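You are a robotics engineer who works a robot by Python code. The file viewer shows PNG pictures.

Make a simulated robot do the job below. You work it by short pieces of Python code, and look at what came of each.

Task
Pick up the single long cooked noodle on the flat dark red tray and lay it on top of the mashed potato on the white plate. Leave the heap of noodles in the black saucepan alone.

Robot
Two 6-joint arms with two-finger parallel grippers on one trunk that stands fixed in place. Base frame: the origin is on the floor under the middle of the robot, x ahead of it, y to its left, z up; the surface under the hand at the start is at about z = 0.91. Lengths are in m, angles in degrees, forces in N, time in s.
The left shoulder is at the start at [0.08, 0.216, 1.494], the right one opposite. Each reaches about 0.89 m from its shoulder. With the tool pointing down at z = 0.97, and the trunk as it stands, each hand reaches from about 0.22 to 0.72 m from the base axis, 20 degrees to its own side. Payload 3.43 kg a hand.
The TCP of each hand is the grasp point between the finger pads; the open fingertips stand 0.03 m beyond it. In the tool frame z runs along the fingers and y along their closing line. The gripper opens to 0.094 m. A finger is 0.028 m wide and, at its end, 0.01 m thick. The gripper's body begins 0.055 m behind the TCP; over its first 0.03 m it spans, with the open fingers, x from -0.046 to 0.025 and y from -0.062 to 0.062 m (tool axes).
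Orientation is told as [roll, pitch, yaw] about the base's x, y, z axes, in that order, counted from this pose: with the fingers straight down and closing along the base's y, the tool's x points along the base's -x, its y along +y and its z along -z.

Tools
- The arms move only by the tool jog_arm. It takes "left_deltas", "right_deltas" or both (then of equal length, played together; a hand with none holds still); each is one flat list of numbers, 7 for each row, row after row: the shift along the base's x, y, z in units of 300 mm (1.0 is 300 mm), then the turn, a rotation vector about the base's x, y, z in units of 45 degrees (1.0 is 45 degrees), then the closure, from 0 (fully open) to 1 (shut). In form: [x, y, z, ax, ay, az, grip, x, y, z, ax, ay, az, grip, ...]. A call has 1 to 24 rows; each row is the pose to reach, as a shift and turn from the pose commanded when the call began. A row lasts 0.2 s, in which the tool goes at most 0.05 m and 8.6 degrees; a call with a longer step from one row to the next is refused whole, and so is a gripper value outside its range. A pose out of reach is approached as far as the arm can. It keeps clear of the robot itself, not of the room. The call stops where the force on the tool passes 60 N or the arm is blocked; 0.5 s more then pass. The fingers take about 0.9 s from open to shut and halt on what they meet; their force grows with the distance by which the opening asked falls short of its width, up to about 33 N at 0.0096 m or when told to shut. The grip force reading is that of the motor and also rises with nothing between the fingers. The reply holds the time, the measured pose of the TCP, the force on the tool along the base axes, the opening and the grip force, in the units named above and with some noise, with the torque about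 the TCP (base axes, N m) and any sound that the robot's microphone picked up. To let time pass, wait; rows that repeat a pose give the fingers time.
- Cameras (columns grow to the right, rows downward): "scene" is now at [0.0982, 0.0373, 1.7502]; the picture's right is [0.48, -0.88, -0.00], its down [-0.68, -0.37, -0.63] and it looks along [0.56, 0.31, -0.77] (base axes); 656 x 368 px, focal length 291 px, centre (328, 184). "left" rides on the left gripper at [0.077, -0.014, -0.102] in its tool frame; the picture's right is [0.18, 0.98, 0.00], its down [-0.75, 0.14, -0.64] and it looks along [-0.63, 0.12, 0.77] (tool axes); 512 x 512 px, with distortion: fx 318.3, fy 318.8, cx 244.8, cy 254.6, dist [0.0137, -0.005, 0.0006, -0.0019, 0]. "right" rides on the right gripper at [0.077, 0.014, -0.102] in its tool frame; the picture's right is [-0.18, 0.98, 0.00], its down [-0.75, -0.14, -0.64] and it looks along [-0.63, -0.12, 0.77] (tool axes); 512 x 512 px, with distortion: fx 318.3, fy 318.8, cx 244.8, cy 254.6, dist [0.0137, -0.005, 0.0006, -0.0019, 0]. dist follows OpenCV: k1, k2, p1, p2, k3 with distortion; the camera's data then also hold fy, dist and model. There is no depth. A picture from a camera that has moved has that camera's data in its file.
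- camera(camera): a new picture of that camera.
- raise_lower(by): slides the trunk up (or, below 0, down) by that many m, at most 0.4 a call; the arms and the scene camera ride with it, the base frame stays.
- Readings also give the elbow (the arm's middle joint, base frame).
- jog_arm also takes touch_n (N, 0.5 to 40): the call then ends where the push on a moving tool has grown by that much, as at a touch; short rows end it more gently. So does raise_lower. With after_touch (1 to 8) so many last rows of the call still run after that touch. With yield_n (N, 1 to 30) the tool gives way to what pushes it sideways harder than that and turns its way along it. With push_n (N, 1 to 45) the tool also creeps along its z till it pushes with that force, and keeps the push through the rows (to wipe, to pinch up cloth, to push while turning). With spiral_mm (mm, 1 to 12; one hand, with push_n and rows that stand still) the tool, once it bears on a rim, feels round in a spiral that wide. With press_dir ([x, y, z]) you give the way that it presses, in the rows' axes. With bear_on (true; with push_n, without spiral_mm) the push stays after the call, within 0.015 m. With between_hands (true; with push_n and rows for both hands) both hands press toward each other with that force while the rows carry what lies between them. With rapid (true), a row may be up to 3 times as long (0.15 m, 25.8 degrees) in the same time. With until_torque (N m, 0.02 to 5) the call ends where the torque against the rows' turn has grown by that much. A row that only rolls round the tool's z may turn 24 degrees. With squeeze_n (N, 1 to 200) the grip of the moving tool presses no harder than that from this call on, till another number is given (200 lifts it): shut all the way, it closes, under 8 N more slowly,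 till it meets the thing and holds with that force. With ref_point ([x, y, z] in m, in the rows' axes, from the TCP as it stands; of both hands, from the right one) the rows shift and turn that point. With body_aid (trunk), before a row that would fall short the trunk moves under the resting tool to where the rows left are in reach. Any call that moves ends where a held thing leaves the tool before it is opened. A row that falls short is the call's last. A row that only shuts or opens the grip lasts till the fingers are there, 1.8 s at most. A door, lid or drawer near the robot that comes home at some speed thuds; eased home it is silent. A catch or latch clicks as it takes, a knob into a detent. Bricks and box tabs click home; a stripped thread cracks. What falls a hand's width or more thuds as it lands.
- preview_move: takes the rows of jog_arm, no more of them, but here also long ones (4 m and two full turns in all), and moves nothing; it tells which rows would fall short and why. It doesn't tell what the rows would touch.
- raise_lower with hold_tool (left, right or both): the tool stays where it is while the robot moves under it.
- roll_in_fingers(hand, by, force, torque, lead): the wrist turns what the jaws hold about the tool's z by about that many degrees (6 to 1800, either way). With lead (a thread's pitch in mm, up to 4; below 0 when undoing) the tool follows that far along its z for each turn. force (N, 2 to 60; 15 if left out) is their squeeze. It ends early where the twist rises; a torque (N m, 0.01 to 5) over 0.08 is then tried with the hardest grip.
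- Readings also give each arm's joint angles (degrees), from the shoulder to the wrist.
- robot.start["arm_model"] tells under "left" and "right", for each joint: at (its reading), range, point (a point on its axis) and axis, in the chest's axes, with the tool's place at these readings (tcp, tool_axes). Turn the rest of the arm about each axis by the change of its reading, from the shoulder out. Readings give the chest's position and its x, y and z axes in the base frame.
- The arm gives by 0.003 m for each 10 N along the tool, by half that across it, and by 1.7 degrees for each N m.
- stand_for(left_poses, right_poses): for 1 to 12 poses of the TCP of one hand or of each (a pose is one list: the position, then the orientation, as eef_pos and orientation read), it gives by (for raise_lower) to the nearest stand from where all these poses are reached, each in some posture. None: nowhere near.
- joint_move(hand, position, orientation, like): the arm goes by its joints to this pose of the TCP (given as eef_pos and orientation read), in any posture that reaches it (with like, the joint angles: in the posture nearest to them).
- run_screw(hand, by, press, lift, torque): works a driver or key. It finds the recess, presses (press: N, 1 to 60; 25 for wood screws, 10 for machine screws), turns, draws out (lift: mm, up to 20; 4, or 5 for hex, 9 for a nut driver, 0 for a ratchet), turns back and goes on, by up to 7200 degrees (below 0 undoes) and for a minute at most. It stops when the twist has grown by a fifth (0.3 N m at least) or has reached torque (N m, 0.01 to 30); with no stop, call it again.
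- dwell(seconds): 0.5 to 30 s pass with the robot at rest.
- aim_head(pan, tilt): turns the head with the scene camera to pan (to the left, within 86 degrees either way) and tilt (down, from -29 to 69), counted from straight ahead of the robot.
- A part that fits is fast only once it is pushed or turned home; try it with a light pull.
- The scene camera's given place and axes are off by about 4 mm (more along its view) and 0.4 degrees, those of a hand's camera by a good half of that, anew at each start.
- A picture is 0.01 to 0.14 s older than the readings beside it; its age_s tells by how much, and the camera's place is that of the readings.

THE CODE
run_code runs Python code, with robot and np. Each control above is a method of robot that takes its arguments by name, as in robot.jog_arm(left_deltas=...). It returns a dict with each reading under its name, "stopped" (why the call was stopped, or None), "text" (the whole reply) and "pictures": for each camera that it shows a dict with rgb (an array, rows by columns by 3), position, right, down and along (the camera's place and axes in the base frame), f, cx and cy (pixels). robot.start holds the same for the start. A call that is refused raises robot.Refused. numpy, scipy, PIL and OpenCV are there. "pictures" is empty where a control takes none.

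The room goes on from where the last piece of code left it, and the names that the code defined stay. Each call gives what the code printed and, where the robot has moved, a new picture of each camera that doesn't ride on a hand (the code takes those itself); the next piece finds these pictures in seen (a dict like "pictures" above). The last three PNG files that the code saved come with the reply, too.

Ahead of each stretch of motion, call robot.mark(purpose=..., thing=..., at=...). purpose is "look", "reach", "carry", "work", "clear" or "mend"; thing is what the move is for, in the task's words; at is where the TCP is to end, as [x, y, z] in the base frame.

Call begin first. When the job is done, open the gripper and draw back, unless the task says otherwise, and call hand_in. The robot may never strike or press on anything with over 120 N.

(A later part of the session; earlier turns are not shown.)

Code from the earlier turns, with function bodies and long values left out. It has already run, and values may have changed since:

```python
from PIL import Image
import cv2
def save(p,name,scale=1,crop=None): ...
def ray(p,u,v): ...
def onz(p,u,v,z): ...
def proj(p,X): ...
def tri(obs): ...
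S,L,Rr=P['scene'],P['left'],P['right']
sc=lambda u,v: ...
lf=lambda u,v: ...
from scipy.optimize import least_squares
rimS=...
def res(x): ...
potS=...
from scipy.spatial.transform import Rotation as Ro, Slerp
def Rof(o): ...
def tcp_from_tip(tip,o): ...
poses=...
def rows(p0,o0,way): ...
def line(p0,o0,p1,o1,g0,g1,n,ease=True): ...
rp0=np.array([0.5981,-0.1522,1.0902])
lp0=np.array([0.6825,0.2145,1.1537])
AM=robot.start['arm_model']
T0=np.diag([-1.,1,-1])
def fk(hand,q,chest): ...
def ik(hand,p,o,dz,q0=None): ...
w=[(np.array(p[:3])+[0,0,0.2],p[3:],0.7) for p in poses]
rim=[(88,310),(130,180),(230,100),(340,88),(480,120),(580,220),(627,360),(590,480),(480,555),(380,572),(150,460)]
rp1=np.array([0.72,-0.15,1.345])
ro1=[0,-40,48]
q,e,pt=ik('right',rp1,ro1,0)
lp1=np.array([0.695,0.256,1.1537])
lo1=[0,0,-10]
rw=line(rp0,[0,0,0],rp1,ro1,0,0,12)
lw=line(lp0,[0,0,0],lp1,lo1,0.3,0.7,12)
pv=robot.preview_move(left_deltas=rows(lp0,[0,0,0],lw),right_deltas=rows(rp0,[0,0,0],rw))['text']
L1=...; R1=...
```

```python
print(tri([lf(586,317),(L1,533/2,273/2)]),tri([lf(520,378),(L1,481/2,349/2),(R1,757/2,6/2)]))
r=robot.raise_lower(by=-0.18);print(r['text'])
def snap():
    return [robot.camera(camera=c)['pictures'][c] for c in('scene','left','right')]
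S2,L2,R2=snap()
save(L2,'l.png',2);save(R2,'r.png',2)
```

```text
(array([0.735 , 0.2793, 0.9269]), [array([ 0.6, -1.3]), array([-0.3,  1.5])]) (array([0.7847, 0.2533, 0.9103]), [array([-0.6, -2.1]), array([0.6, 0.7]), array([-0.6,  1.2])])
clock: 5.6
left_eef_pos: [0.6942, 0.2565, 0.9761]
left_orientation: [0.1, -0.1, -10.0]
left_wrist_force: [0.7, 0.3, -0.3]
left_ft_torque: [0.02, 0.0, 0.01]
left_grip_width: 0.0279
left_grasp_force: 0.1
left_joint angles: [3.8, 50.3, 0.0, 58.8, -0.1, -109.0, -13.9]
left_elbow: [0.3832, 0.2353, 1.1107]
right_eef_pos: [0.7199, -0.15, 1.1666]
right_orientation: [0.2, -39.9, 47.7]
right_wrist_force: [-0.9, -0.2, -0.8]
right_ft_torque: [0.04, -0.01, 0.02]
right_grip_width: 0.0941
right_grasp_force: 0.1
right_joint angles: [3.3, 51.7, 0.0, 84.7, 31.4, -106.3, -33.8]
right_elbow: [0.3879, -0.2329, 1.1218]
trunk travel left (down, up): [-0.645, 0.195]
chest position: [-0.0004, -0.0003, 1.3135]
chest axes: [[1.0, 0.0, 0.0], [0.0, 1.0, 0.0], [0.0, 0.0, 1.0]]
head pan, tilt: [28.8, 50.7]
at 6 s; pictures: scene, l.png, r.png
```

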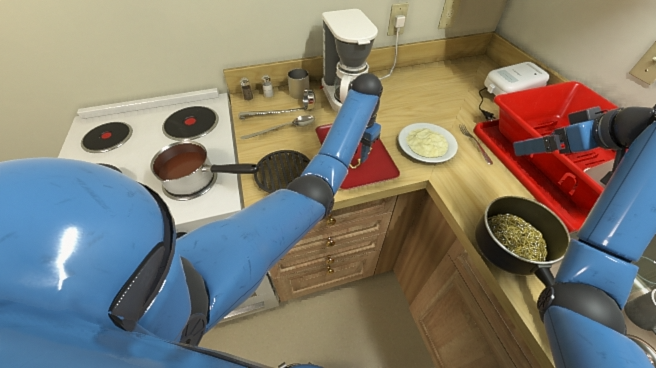

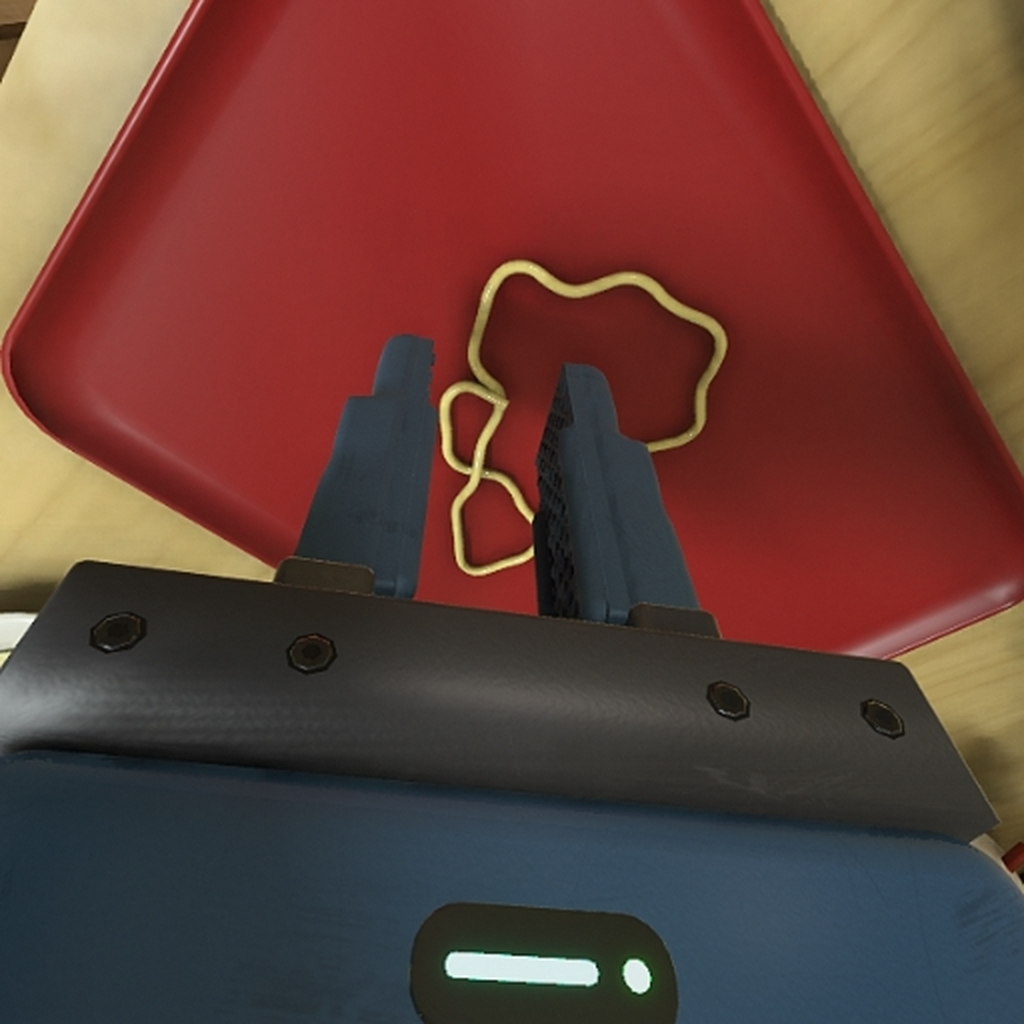

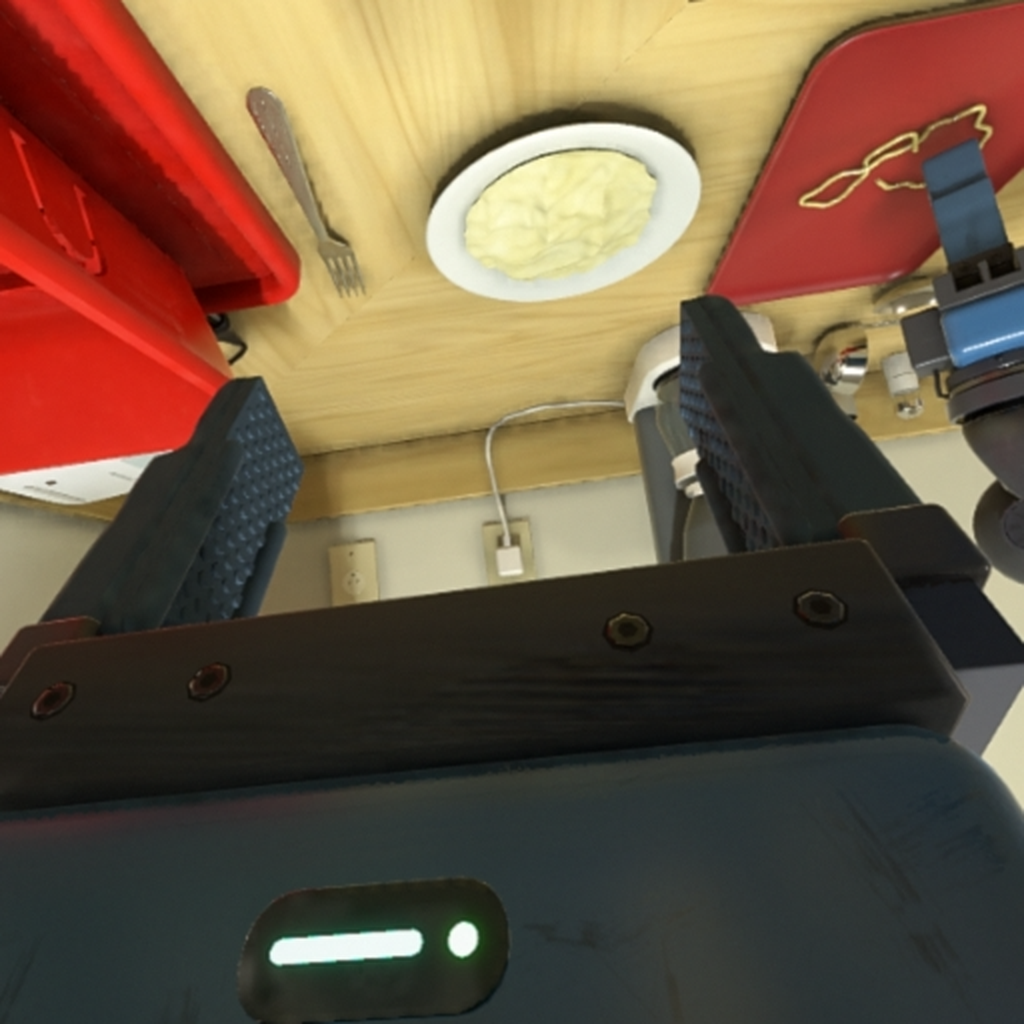

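```python
h=lambda p,u,v:(p,(u+.5)/2-.5,(v+.5)/2-.5)
print(tri([h(L1,503,130),h(L2,520,266)]),tri([h(L1,503,130),h(L2,520,266),h(R2,982,109)]))
print(tri([h(L1,481,269),h(L2,477,472)]),tri([h(L1,481,269),h(L2,477,472),h(R2,866,170)]))
print(tri([h(L1,498,217),h(L2,506,403)]))
print(tri([h(L1,481,349),h(L2,475,572)]),tri([h(L1,481,349),h(L2,475,572),h(R2,802,204)]))
from PIL import ImageDraw
def foot(p,c,yaw,w,z,name):
    im=Image.fromarray(p['rgb']).crop((190,110,330,250)).resize((980,980),Image.LANCZOS);d=ImageDraw.Draw(im)
    for sg in(-1,1):
        Q=[np.r_[c,z]+Rof([0,0,yaw]).apply([a,sg*b,0]) for a,b in((-.014,w/2),(.014,w/2),(.014,w/2+.01),(-.014,w/2+.01),(-.014,w/2))]
        d.line([tuple((proj(p,q)+.5-[190,110])*7) for q in Q],fill='cyan',width=2)
    d.line([tuple((proj(p,np.r_[c,z]+Rof([0,0,yaw]).apply([a,0,0]))+.5-[190,110])*7) for a in(-.014,.014)],fill='lime',width=2)
    im.save(name)
foot(L2,[0.692,0.2555],-12,0.02,0.906,'f.png')
for u,v in[(520,266),(490,292),(474,355),(490,385),(465,387),(575,291),(550,282)]: print((u,v),onz(*h(L2,u,v),0.906))
# where the model puts the fingertips now
for sg in(-1,1):
    print([ (proj(L2,np.array([0.6942,0.2565,0.9461])+Rof([0,0,-10]).apply([a,sg*.014,0]))*2).round(0) for a in(-.014,.014)])
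```

```text
(array([0.6721, 0.2633, 0.913 ]), [array([ 0.5, -0.1]), array([-1. ,  0.1])]) (array([0.6729, 0.2634, 0.9105]), [array([0.5, 0.4]), array([-1. ,  0.1]), array([ 0.3, -0.3])])
(array([0.7356, 0.2525, 0.9152]), [array([0., 0.]), array([-0.1, -0. ])]) (array([0.7377, 0.2525, 0.9128]), [array([0. , 1.2]), array([-0.1,  0.4]), array([ 0.9, -0.9])])
(array([0.7089, 0.261 , 0.9181]), [array([0., 0.]), array([-0., -0.])])
(array([0.7817, 0.252 , 0.914 ]), [array([-0.3,  0. ]), array([ 0.5, -0. ])]) (array([0.7833, 0.2519, 0.9117]), [array([-0.4,  0.4]), array([ 0.4, -0.7]), array([0. , 0.1])])
(520, 266) [0.6744 0.2641 0.906 ]
(490, 292) [0.6815 0.2562 0.906 ]
(474, 355) [0.7001 0.2517 0.906 ]
(490, 385) [0.7098 0.2565 0.906 ]
(465, 387) [0.7106 0.2489 0.906 ]
(575, 291) [0.681  0.2794 0.906 ]
(550, 282) [0.6786 0.2724 0.906 ]
[array([440., 345.]), array([425., 448.])]
[array([563., 366.]), array([535., 465.])]
at 6 s; pictures: f.png
```

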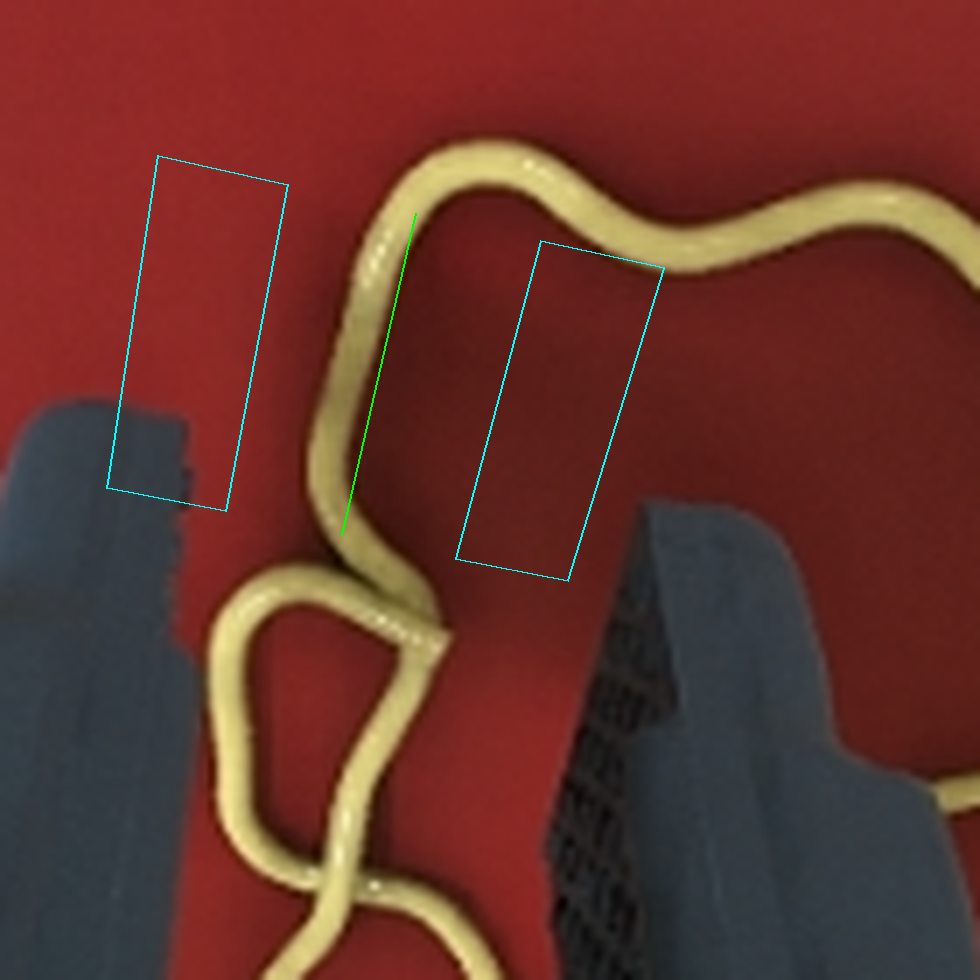

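```python
for u,v in[(520,266),(490,292),(474,355),(490,385),(465,387),(575,291),(550,282)]: print((u,v),onz(*h(L2,u,v),0.912))
foot(L2,[0.6895,0.2530],-11,0.016,0.912,'f.png')
rimR2=[(427,240),(450,185),(520,137),(600,122),(670,137),(701,185),(670,245),(600,287),(520,301),(455,285)]
rimL1=[(80,455),(105,400),(190,369),(270,382),(330,415),(110,525),(160,565)]
def res(x):
    o=[]
    for p,rim in((R2,rimR2),(L1,rimL1)):
        for u,v in rim: o.append(np.linalg.norm(onz(*h(p,u,v),x[2])[:2]-x[:2])-x[3])
    for u,v in rimS: o.append(np.linalg.norm(onz(S,u,v,x[2])[:2]-x[:2])-x[3])
    return o
f=least_squares(res,[.85,.05,.93,.09]);print(f.x,np.round(f.fun,4))
potR=[(464,230),(485,188),(540,157),(600,149),(640,162),(657,185),(645,228),(590,267),(520,280),(480,262)]
potL=[(126,450),(150,418),(200,403),(260,412),(315,448),(140,495),(165,532),(220,560),(270,565)]
for z in(.915,.92,.925,.93):
    o=[]
    for Q in(np.array([onz(*h(R2,u,v),z) for u,v in potR]),np.array([onz(*h(L1,u,v),z) for u,v in potL]+[onz(L,35+u/6,160+v/6,z) for u,v in[(655,255),(790,370),(860,490),(850,620),(790,675),(660,715)]]),np.array([onz(S,u,v,z) for u,v in potS])):
        o.append(least_squares(lambda x:np.linalg.norm(Q[:,:2]-x[:2],axis=1)-x[2],[.87,.1,.06]).x)
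    print(z,o)
save(R2,'r.png',6,(205,45,360,160))
```

```text
(520, 266) [0.6723 0.2638 0.912 ]
(490, 292) [0.6791 0.2562 0.912 ]
(474, 355) [0.6971 0.2518 0.912 ]
(490, 385) [0.7065 0.2564 0.912 ]
(465, 387) [0.7072 0.2491 0.912 ]
(575, 291) [0.6787 0.2785 0.912 ]
(550, 282) [0.6764 0.2718 0.912 ]
[0.883  0.0934 0.9257 0.095 ] [ 0.003   0.0013  0.001  -0.0009 -0.0017 -0.0025 -0.0023  0.0009  0.0046
  0.0058  0.0023 -0.0002 -0.0019 -0.002  -0.0016  0.0032  0.0024  0.0048
  0.0006 -0.0014 -0.0022 -0.0056 -0.007  -0.0044 -0.0039 -0.0003  0.0025
  0.0025  0.0027]
0.915 [array([0.892 , 0.0988, 0.0711]), array([0.8919, 0.0908, 0.0722]), array([0.8859, 0.0966, 0.07  ])]
0.92 [array([0.8873, 0.0929, 0.0698]), array([0.8878, 0.0929, 0.071 ]), array([0.8812, 0.0962, 0.0696])]
0.925 [array([0.8826, 0.087 , 0.0686]), array([0.8836, 0.095 , 0.0697]), array([0.8765, 0.0959, 0.0692])]
0.93 [array([0.8779, 0.0811, 0.0673]), array([0.8795, 0.0971, 0.0684]), array([0.8717, 0.0955, 0.0688])]
at 6 s; pictures: f.png, r.png
```

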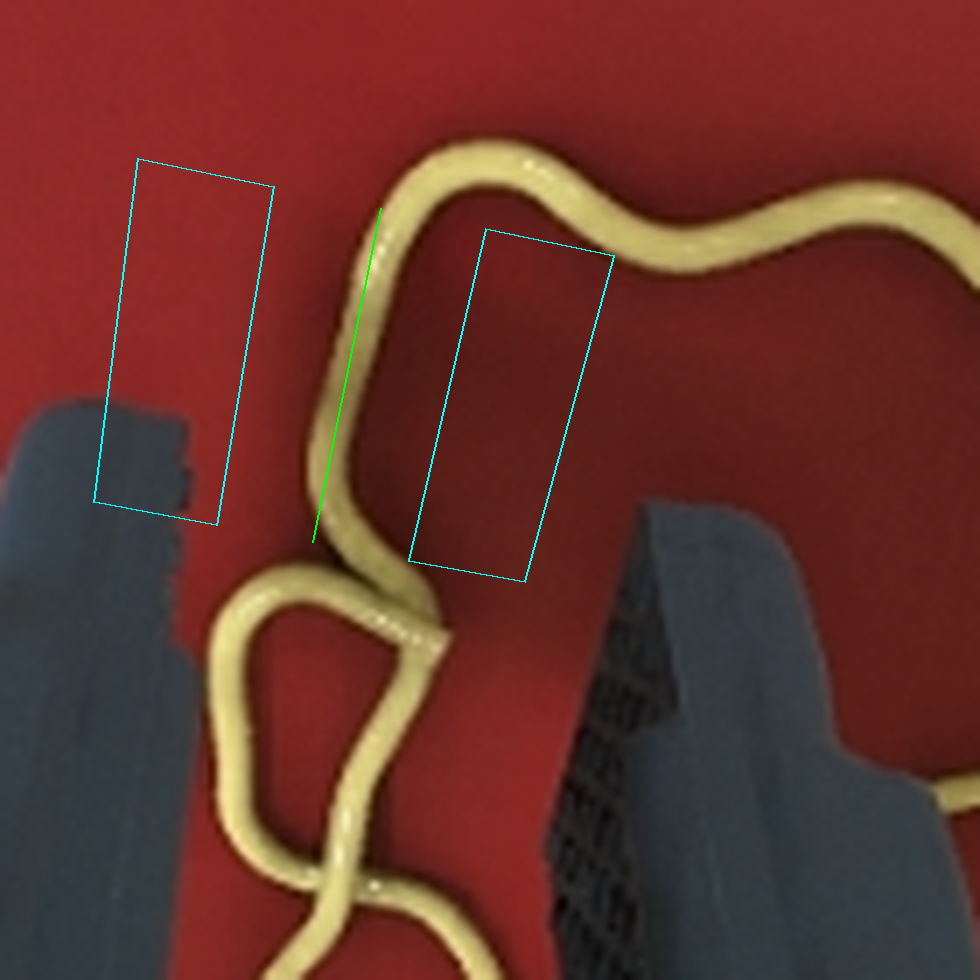

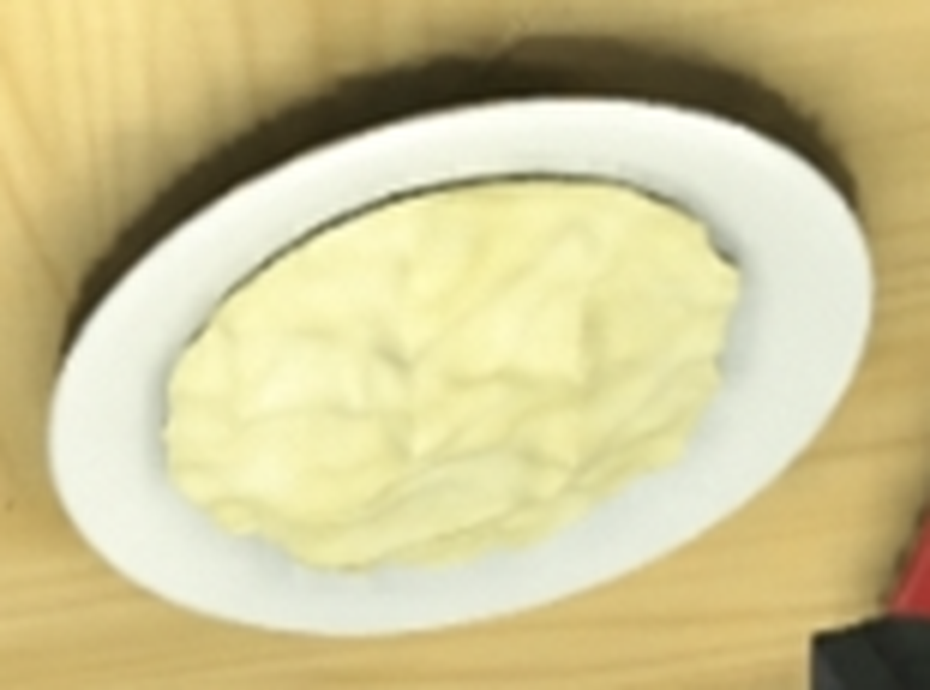

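```python
def rel(way):
    out=[]
    for d,rv,g in way: out+=list(np.array(d)/0.3)+list(np.array(rv)/45)+[g]
    return [float(a) for a in out]
g=0.795
way=[([-0.0033*min(1,i/4),-0.003*min(1,i/4),-0.0048*i],[0,0,0],g) for i in range(1,7)]
way+=[([-0.0033,-0.003,-0.0288-0.001*i],[0,0,0],g) for i in range(1,18)]
robot.mark(purpose='reach',thing='single long cooked noodle',at=[0.691,0.2535,0.939])
r=robot.jog_arm(left_deltas=rel(way),touch_n=2.0);print(r['text'])
S3,L3,R3=snap()
save(L3,'l.png',7,(180,130,320,270));save(R3,'r.png',8,(392,20,512,130))
```

```text
clock: 8.2
left_eef_pos: [0.6909, 0.2554, 0.9435]
left_orientation: [0.1, 0.0, -10.0]
left_wrist_force: [-0.6, -0.1, 1.5]
left_ft_torque: [0.01, 0.03, -0.01]
left_grip_width: 0.0193
left_grasp_force: 0.1
left_joint angles: [3.7, 48.5, 0.0, 56.6, -0.1, -105.0, -13.7]
left_elbow: [0.3729, 0.2369, 1.1009]
right_eef_pos: [0.7201, -0.1497, 1.1656]
right_orientation: [0.2, -39.9, 47.7]
right_wrist_force: [0.5, 0.2, 0.2]
right_ft_torque: [0.0, -0.01, -0.03]
right_grip_width: 0.0941
right_grasp_force: 0.0
right_joint angles: [3.3, 51.7, 0.0, 84.7, 31.4, -106.2, -33.9]
right_elbow: [0.3879, -0.2329, 1.1218]
left joints allow a turn about the tool's z of: [150.0, -180.0]
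trunk travel left (down, up): [-0.646, 0.194]
chest position: [-0.0003, -0.0003, 1.3135]
chest axes: [[1.0, 0.0, -0.0001], [0.0, 1.0, 0.0], [0.0001, 0.0, 1.0]]
head pan, tilt: [28.8, 50.7]
stopped in row 10 (left hand): the force on the tool changed by as much as was asked; the commanded pose now lies on the row's line, as far along as the tool got
at 8 s; pictures: scene, l.png, r.png
```

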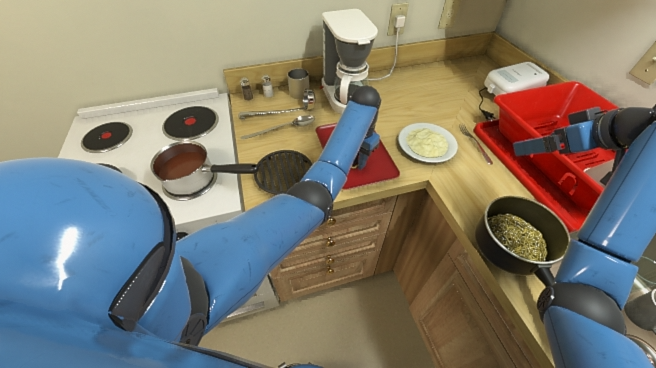

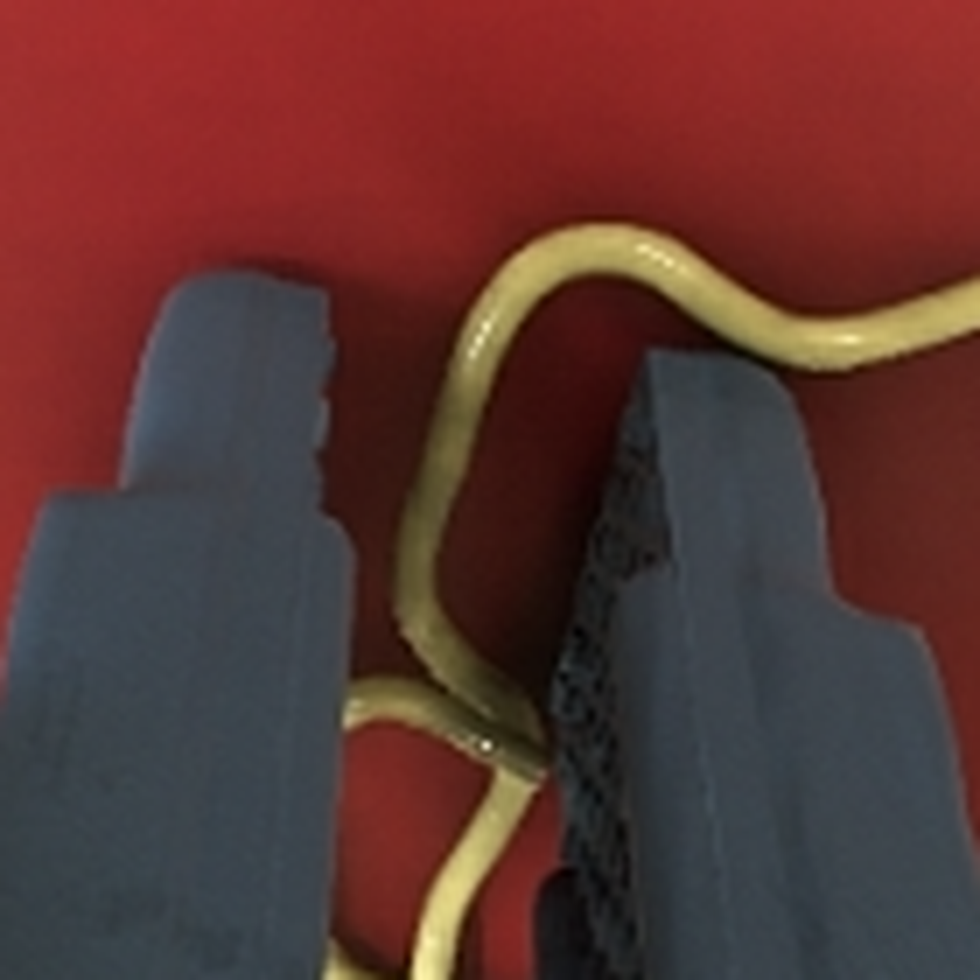

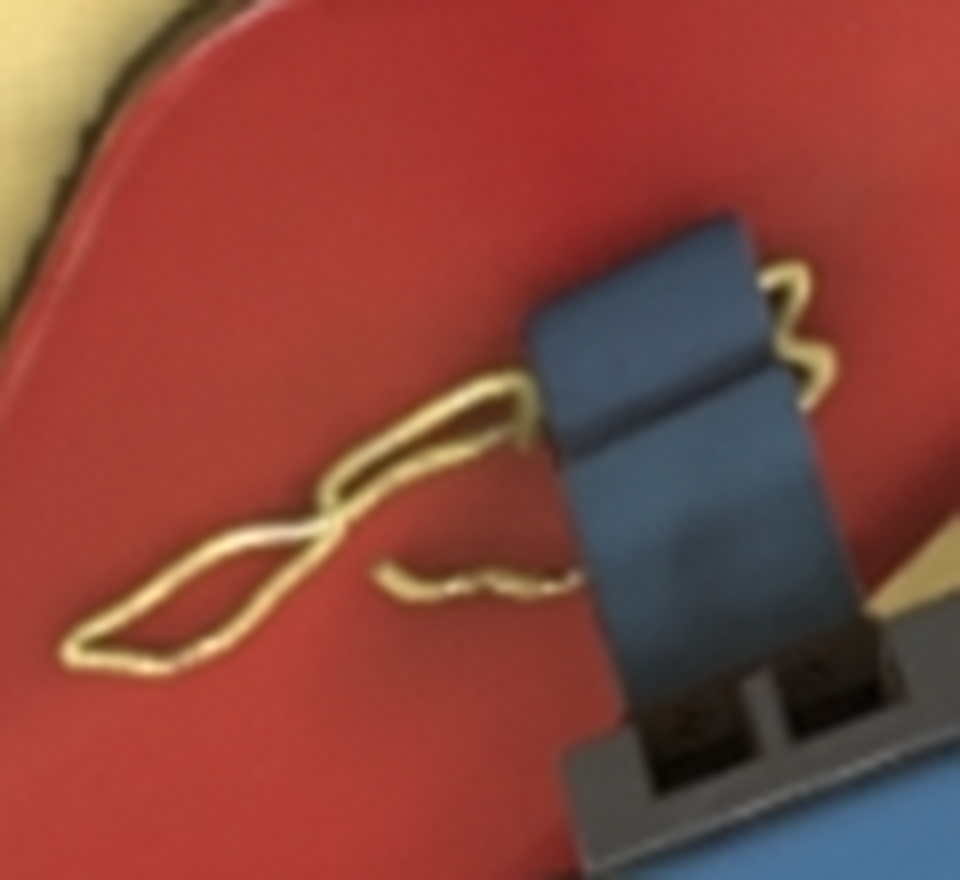

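```python
z3=lambda u,v:(L3,180+(u+.5)/7-.5,130+(v+.5)/7-.5)
z2=lambda u,v:(L2,190+(u+.5)/7-.5,110+(v+.5)/7-.5)
print(tri([h(L1,503,130),z2(490,162),z3(608,248)]),tri([z2(490,162),z3(608,248)]))
print(tri([h(L1,537,145),z2(685,250),z3(830,343)]),tri([z2(685,250),z3(830,343)]))
from scipy.spatial import cKDTree
def mask(p):
    a=p['rgb'].astype(float);m=(a[...,1]>0.62*a[...,0])&(a[...,2]<0.8*a[...,1])&(a[...,1]>60)
    n,lab,st,_=cv2.connectedComponentsWithStats(m.astype(np.uint8))
    u,v=proj(p,[0.672,0.2635,0.9135]);ys,xs=np.nonzero(m);k=np.argmin((xs-u)**2+(ys-v)**2)
    return lab==lab[ys[k],xs[k]]
def ortho(p,z,m):
    X,Y=np.meshgrid(np.arange(.66,.73,.0003),np.arange(.24,.33,.0003));W=np.stack([X,Y,X*0+z],-1).reshape(-1,3)-p['position']
    c=np.stack([W@p['right'],W@p['down'],W@p['along']],1);K=np.array([[p['f'],0,p['cx']],[0,p['fy'],p['cy']],[0,0,1]])
    q=cv2.projectPoints(c,np.zeros(3),np.zeros(3),K,p['dist'])[0].reshape(*X.shape,2).astype(np.float32)
    return cv2.remap(m.astype(np.float32),q[...,0],q[...,1],cv2.INTER_LINEAR)
m1,m2,m3=mask(L1),mask(L2),mask(L3)
for z in np.arange(.908,.9201,.001):
    a=ortho(L3,z,m3);print(round(z,3),[round(float(cv2.matchTemplate(ortho(p,z,m),a[10:-10,10:-10],cv2.TM_CCORR_NORMED).max()),3) for p,m in((L1,m1),(L2,m2))])
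```

```text
(array([0.6714, 0.2632, 0.9162]), [array([ 0.5, -0.3]), array([-0.8,  1. ]), array([-0.1, -0.7])]) (array([0.6687, 0.2629, 0.9227]), [array([-0.5,  0.1]), array([ 0.6, -0.2])])
(array([0.6778, 0.2783, 0.9152]), [array([-0.7,  0.1]), array([0. , 0.7]), array([ 1.4, -1. ])]) (array([0.6757, 0.2771, 0.9201]), [array([-0.8,  0.3]), array([ 0.9, -0.3])])
0.908 [0.771, 0.851]
0.909 [0.785, 0.849]
0.91 [0.801, 0.851]
0.911 [0.815, 0.846]
0.912 [0.826, 0.845]
0.913 [0.834, 0.845]
0.914 [0.836, 0.838]
0.915 [0.834, 0.834]
0.916 [0.826, 0.826]
0.917 [0.812, 0.817]
0.918 [0.795, 0.805]
0.919 [0.774, 0.789]
0.92 [0.75, 0.782]
at 8 s; pictures: none, as the robot has not moved
```

```python
G=0.985
r=robot.jog_arm(left_deltas=rel([([0,0,0],[0,0,0],G)]),squeeze_n=4)
def brief(r): print({k:r[k] for k in r if k.startswith('left') or k in('clock','stopped')})
brief(r);print(r['text'][-300:])
S4,L4,R4=snap()
save(L4,'l.png',7,(180,130,320,270));save(R4,'r.png',8,(392,20,512,130))
```

```text
{'stopped': None, 'clock': 9.3, 'left_eef_pos': [0.6907, 0.2549, 0.9435], 'left_orientation': [0.1, 0.0, -10.1], 'left_wrist_force': [-0.7, 0.3, 0.4], 'left_mean force': [-0.19, 0.23, 0.96], 'left_ft_torque': [-0.02, 0.01, 0.0], 'left_grip_width': 0.0023, 'left_grasp_force': 10.8, 'left_joint angles': [3.6, 48.4, 0.0, 56.7, -0.1, -105.1, -13.7], 'left_elbow': [0.377, 0.2352, 1.1013], "left joints allow a turn about the tool's z of": [150.0, -180.0]}
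, -33.9]
right_elbow: [0.3879, -0.2329, 1.1218]
left joints allow a turn about the tool's z of: [150.0, -180.0]
trunk travel left (down, up): [-0.646, 0.194]
chest position: [-0.0003, -0.0003, 1.3135]
chest axes: [[1.0, 0.0, -0.0002], [0.0, 1.0, 0.0], [0.0002, 0.0, 1.0]]
head pan, tilt: [28.8, 50.7]
at 9 s; pictures: scene, l.png, r.png
```

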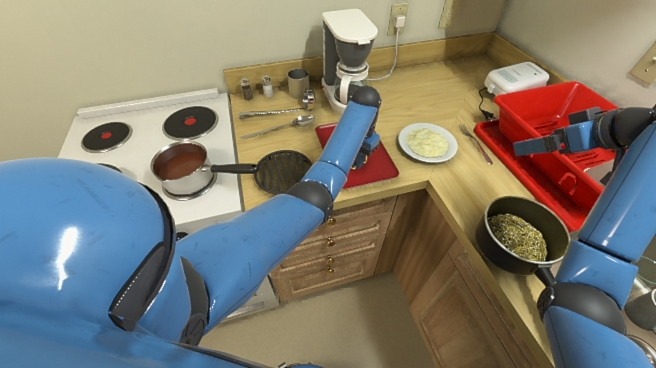

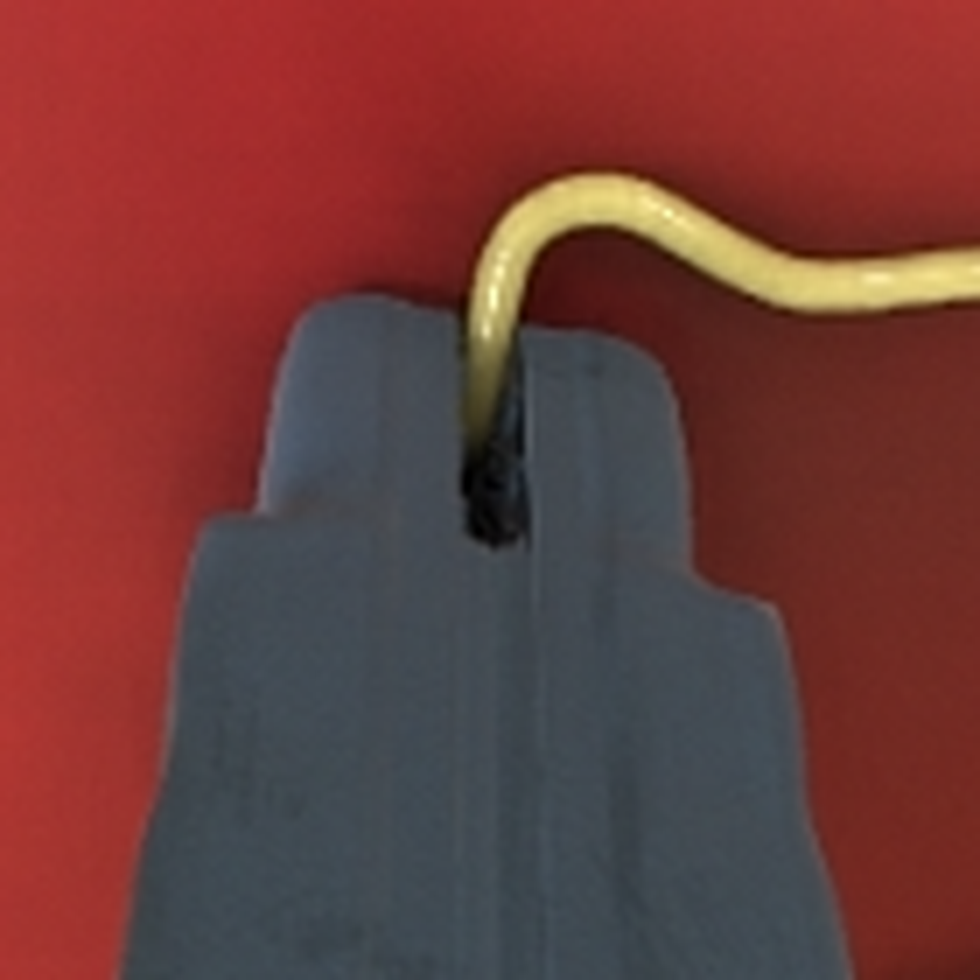

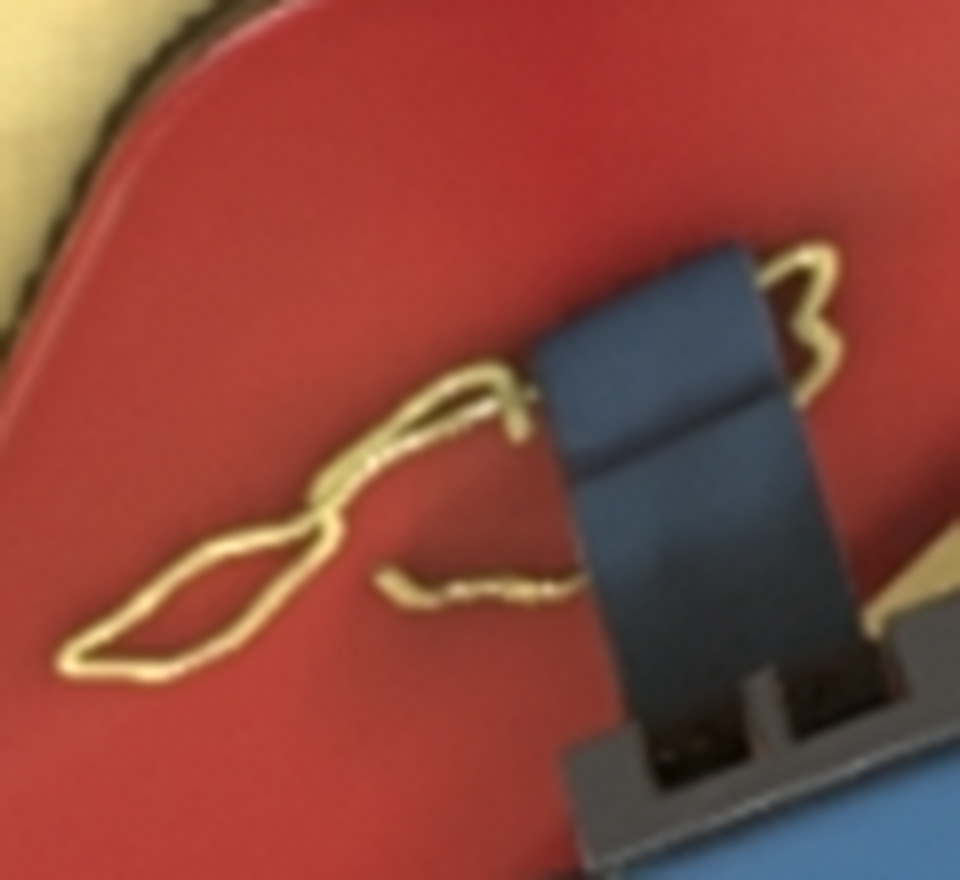

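```python
sm=lambda t:t*t*(3-2*t)
p0=np.array([0.6907,0.2549,0.9435]);o0=[0,0,-10];tip0=p0-[0,0,.03]
tip1=np.array([0.75,0.235,1.175]);o1=[0,-45,-10]
n=18;w=[]
for i in range(1,n+1):
    t=sm(i/n);tip=tip0+(tip1-tip0)*[t**1.4,t**2,t];o=[0,-45*t**1.1,-10]
    w.append((tcp_from_tip(tip,o),o,G))
pv=robot.preview_move(left_deltas=rows(p0,o0,w))['text'];print(pv)
if 'every row' in pv:
    robot.mark(purpose='carry',thing='single long cooked noodle',at=[0.85,0.095,0.975])
    r=robot.jog_arm(left_deltas=rows(p0,o0,w));brief(r)
    pc,oc=w[-1][0],w[-1][1]
    S5,L5,R5=snap()
    save(L5,'l.png',2);save(R5,'r.png',2);save(S5,'s.png',5,(300,50,480,200))
```

```text
every row is in reach
{'stopped': None, 'clock': 13.2, 'left_eef_pos': [0.7295, 0.2389, 1.1963], 'left_orientation': [-0.1, -45.1, -9.9], 'left_wrist_force': [0.0, -0.4, 0.3], 'left_ft_torque': [-0.02, 0.02, 0.01], 'left_grip_width': 0.0023, 'left_grasp_force': 11.4, 'left_joint angles': [5.5, 48.5, 0.0, 96.6, 11.1, -100.9, -8.9], 'left_elbow': [0.375, 0.2447, 1.1005], "left joints allow a turn about the tool's z of": [160.0, -180.0]}
at 15 s; pictures: scene, l.png, r.png, s.png
```

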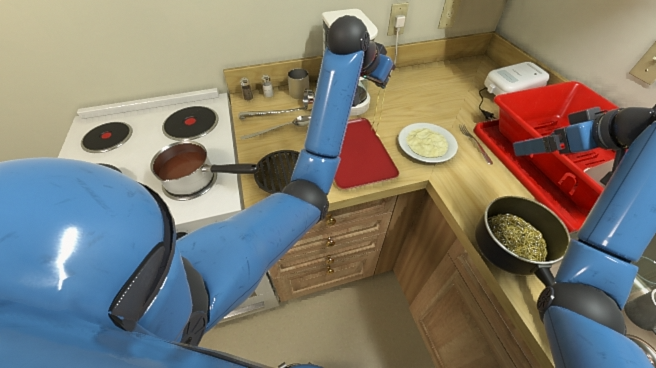

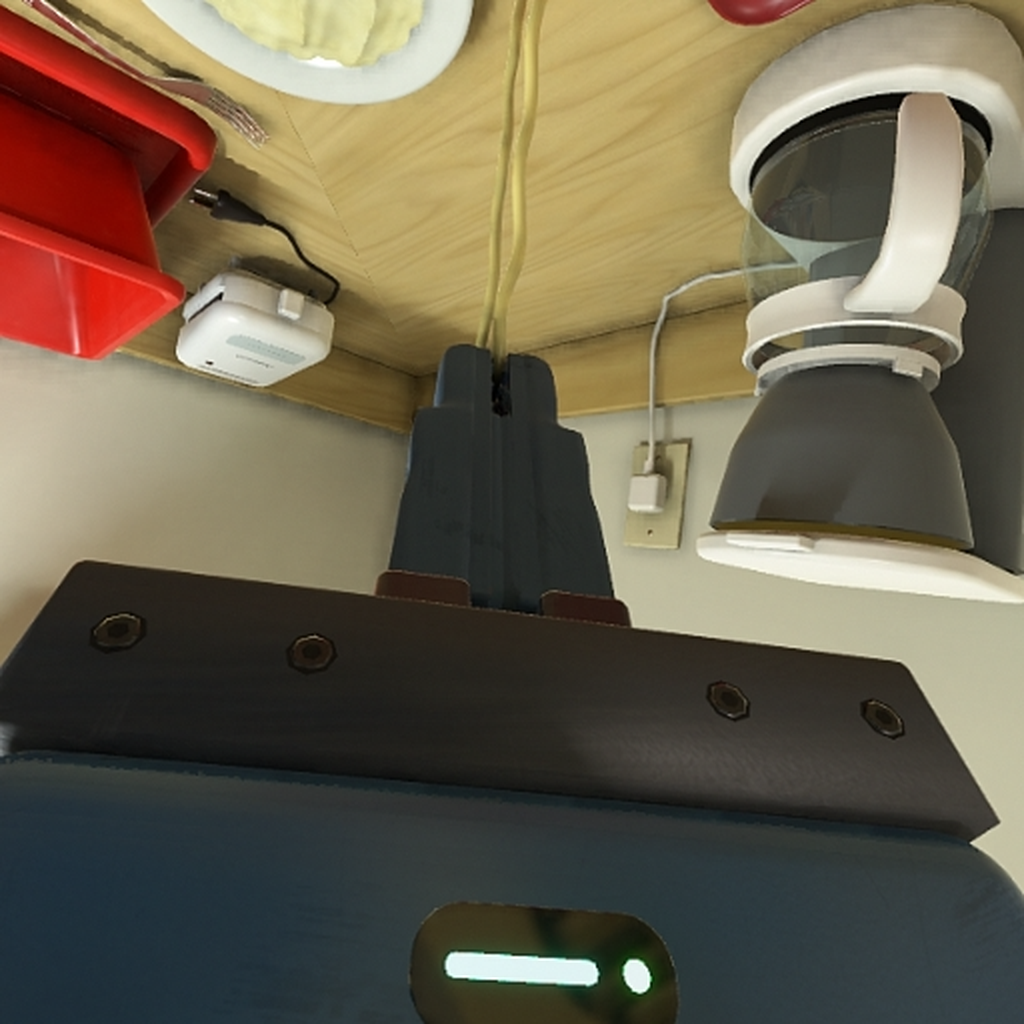

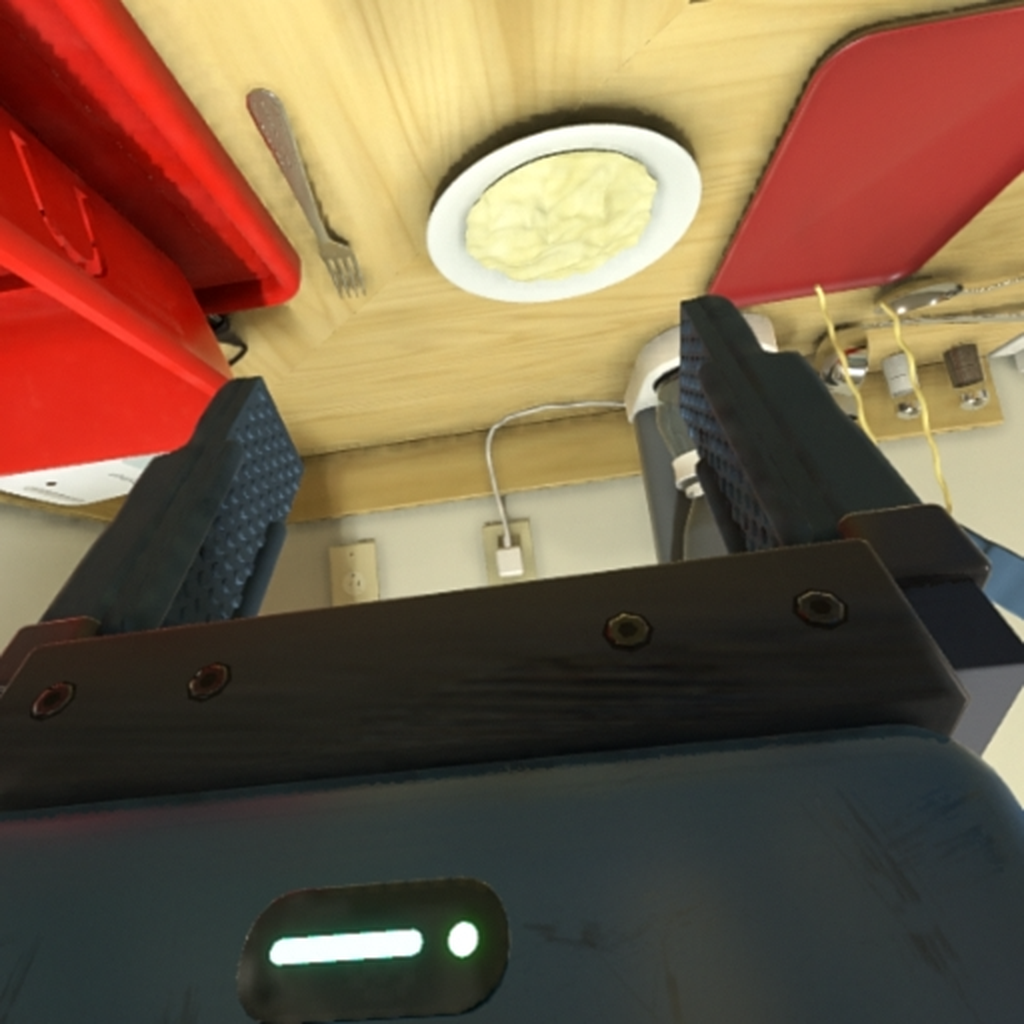

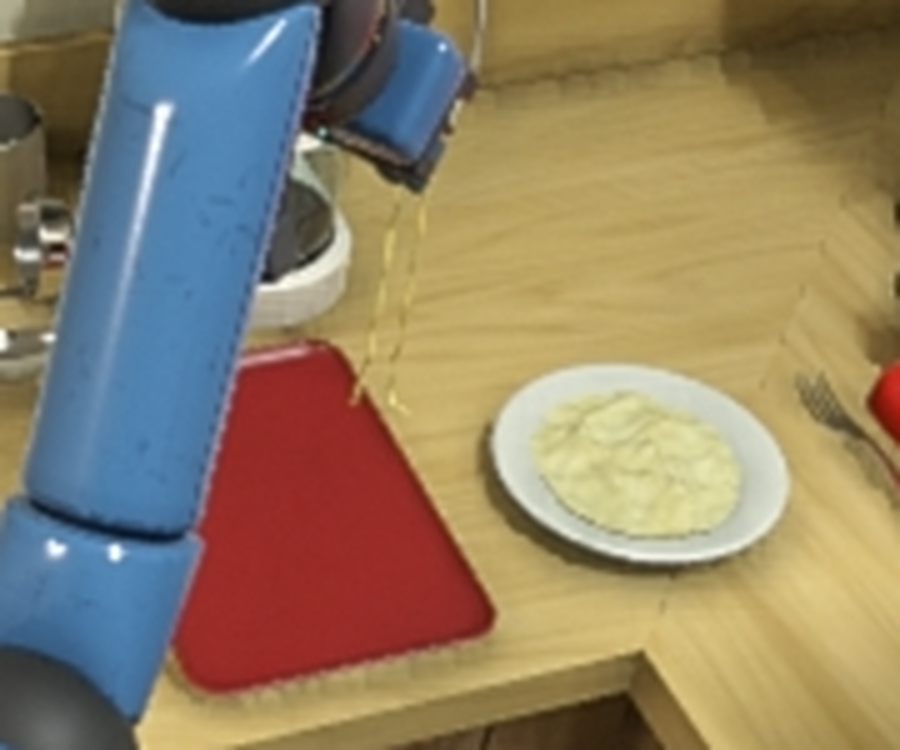

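```python
s5=lambda p,u,v:(p,300+(u+.5)/5-.5,50+(v+.5)/5-.5)
print('near',tri([s5(S5,352,406),h(R5,882,305)]))
print('far',tri([s5(S5,410,415),h(R5,818,286)]))
print('far alt',tri([s5(S5,390,400),h(R5,818,286)]))
print('counter corner',tri([s5(S5,641,650),h(R5,693,2)]))
A=[snap() for _ in range(6)]
def avg(ps):
    p=dict(ps[0]);p['rgb']=np.mean([q['rgb'] for q in ps],0).astype(np.uint8);return p
def savec(p,name,scale,crop,lo=2,hi=98):
    a=p['rgb'][crop[1]:crop[3],crop[0]:crop[2]].astype(float);l,u=np.percentile(a,lo,axis=(0,1)),np.percentile(a,hi,axis=(0,1))
    im=Image.fromarray(np.clip((a-l)/(u-l)*255,0,255).astype(np.uint8));im.resize((im.width*scale,im.height*scale),Image.LANCZOS).save(name)
S5a,R5a=avg([a[0] for a in A]),avg([a[2] for a in A])
savec(R5a,'r.png',8,(225,65,335,150),15,100);savec(L1,'l.png',8,(55,195,175,290),25,97);save(S5a,'s.png',10,(355,80,405,150))
```

```text
near (array([0.7473, 0.2514, 1.0072]), [array([ 0.4, -1.6]), array([ 1.6, -3.6])])
far (array([0.7753, 0.2236, 0.9881]), [array([ 0.2, -0.9]), array([ 0.8, -2.1])])
far alt (array([0.7826, 0.2398, 0.9835]), [array([-0. ,  0.2]), array([-0.2,  0.4])])
counter corner (array([0.7436, 0.0474, 0.8982]), [array([-0. , -0.5]), array([ 0.3, -1.8])])
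at 20 s; pictures: r.png, l.png, s.png
```

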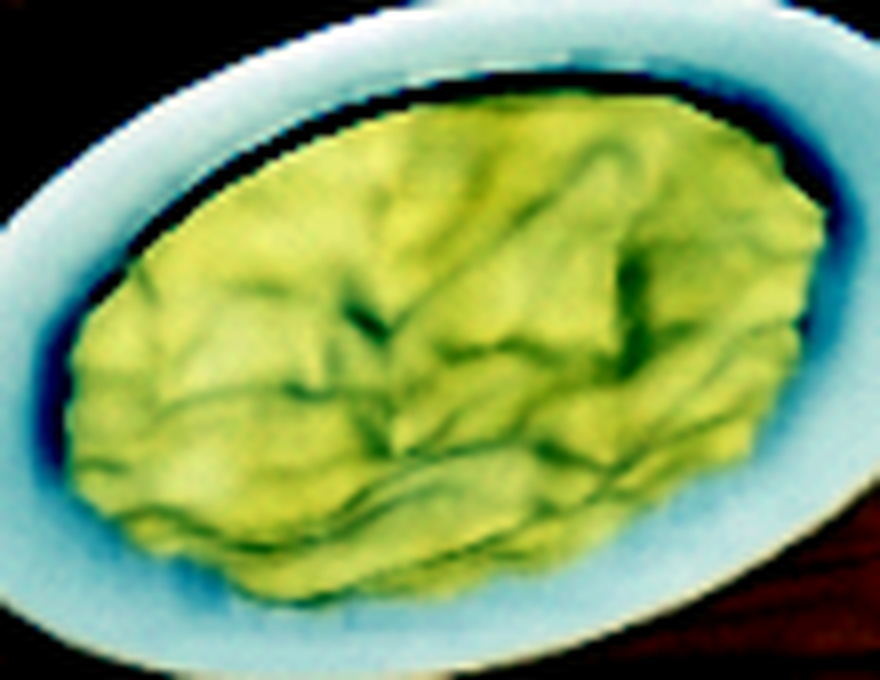

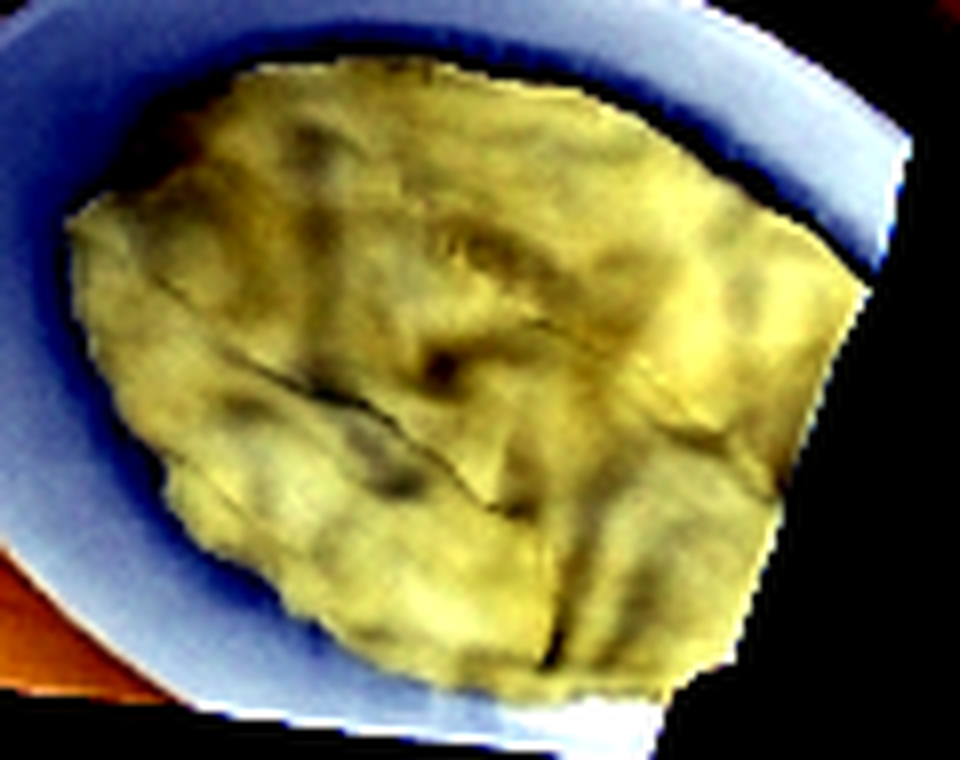

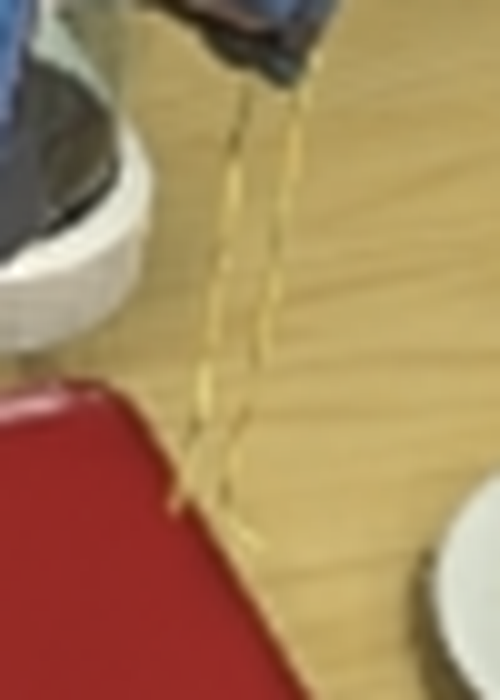

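```python
zr=lambda u,v:(R5a,225+(u+.5)/8-.5,65+(v+.5)/8-.5); zl=lambda u,v:(L1,55+(u+.5)/8-.5,195+(v+.5)/8-.5)
for a,b in(((385,335),(440,368)),((385,452),(522,512)),((235,545),(550,660)),((545,452),(715,440)),((610,470),(775,495))): print(tri([zr(*a),zl(*b)]))
tip2=np.array([0.872,0.122,1.142]);n=13;w=[]
for i in range(1,n+1):
    t=sm(i/n);tip=tip1+(tip2-tip1)*[t,t,t**2.5];o=[0,-45-5*t,-10]
    w.append((tcp_from_tip(tip,o),o,G))
pv=robot.preview_move(left_deltas=rows(pc,oc,w))['text'];print(pv)
if 'every row' in pv:
    r=robot.jog_arm(left_deltas=rows(pc,oc,w));brief(r)
    pc,oc=w[-1][0],w[-1][1]
    S6,L6,R6=snap()
    save(L6,'l.png',2);save(R6,'r.png',4,(170,40,400,300));save(S6,'s.png',8,(375,50,485,175))
```

```text
(array([0.8817, 0.0769, 0.917 ]), [array([ 1.3, -2.4]), array([-0.2,  2.6])])
(array([0.8995, 0.0899, 0.9282]), [array([ 0.1, -0.1]), array([0. , 0.1])])
(array([0.9357, 0.0858, 0.9272]), [array([ 0.2, -0.4]), array([-0. ,  0.4])])
(array([0.8889, 0.123 , 0.9228]), [array([ 0.3, -0.6]), array([-0. ,  0.7])])
(array([0.8882, 0.1349, 0.9291]), [array([-1.6,  3.1]), array([ 0.2, -3.5])])
every row is in reach
{'stopped': None, 'clock': 23.0, 'left_eef_pos': [0.8481, 0.1259, 1.1625], 'left_orientation': [-0.2, -49.9, -10.0], 'left_wrist_force': [0.1, -0.6, -0.6], 'left_ft_torque': [-0.02, 0.02, -0.02], 'left_grip_width': 0.0023, 'left_grasp_force': 11.1, 'left_joint angles': [-5.8, 58.5, 0.0, 63.6, 3.5, -72.5, -3.7], 'left_elbow': [0.4063, 0.1844, 1.1575], "left joints allow a turn about the tool's z of": [160.0, -170.0]}
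at 24 s; pictures: scene, l.png, r.png, s.png
```

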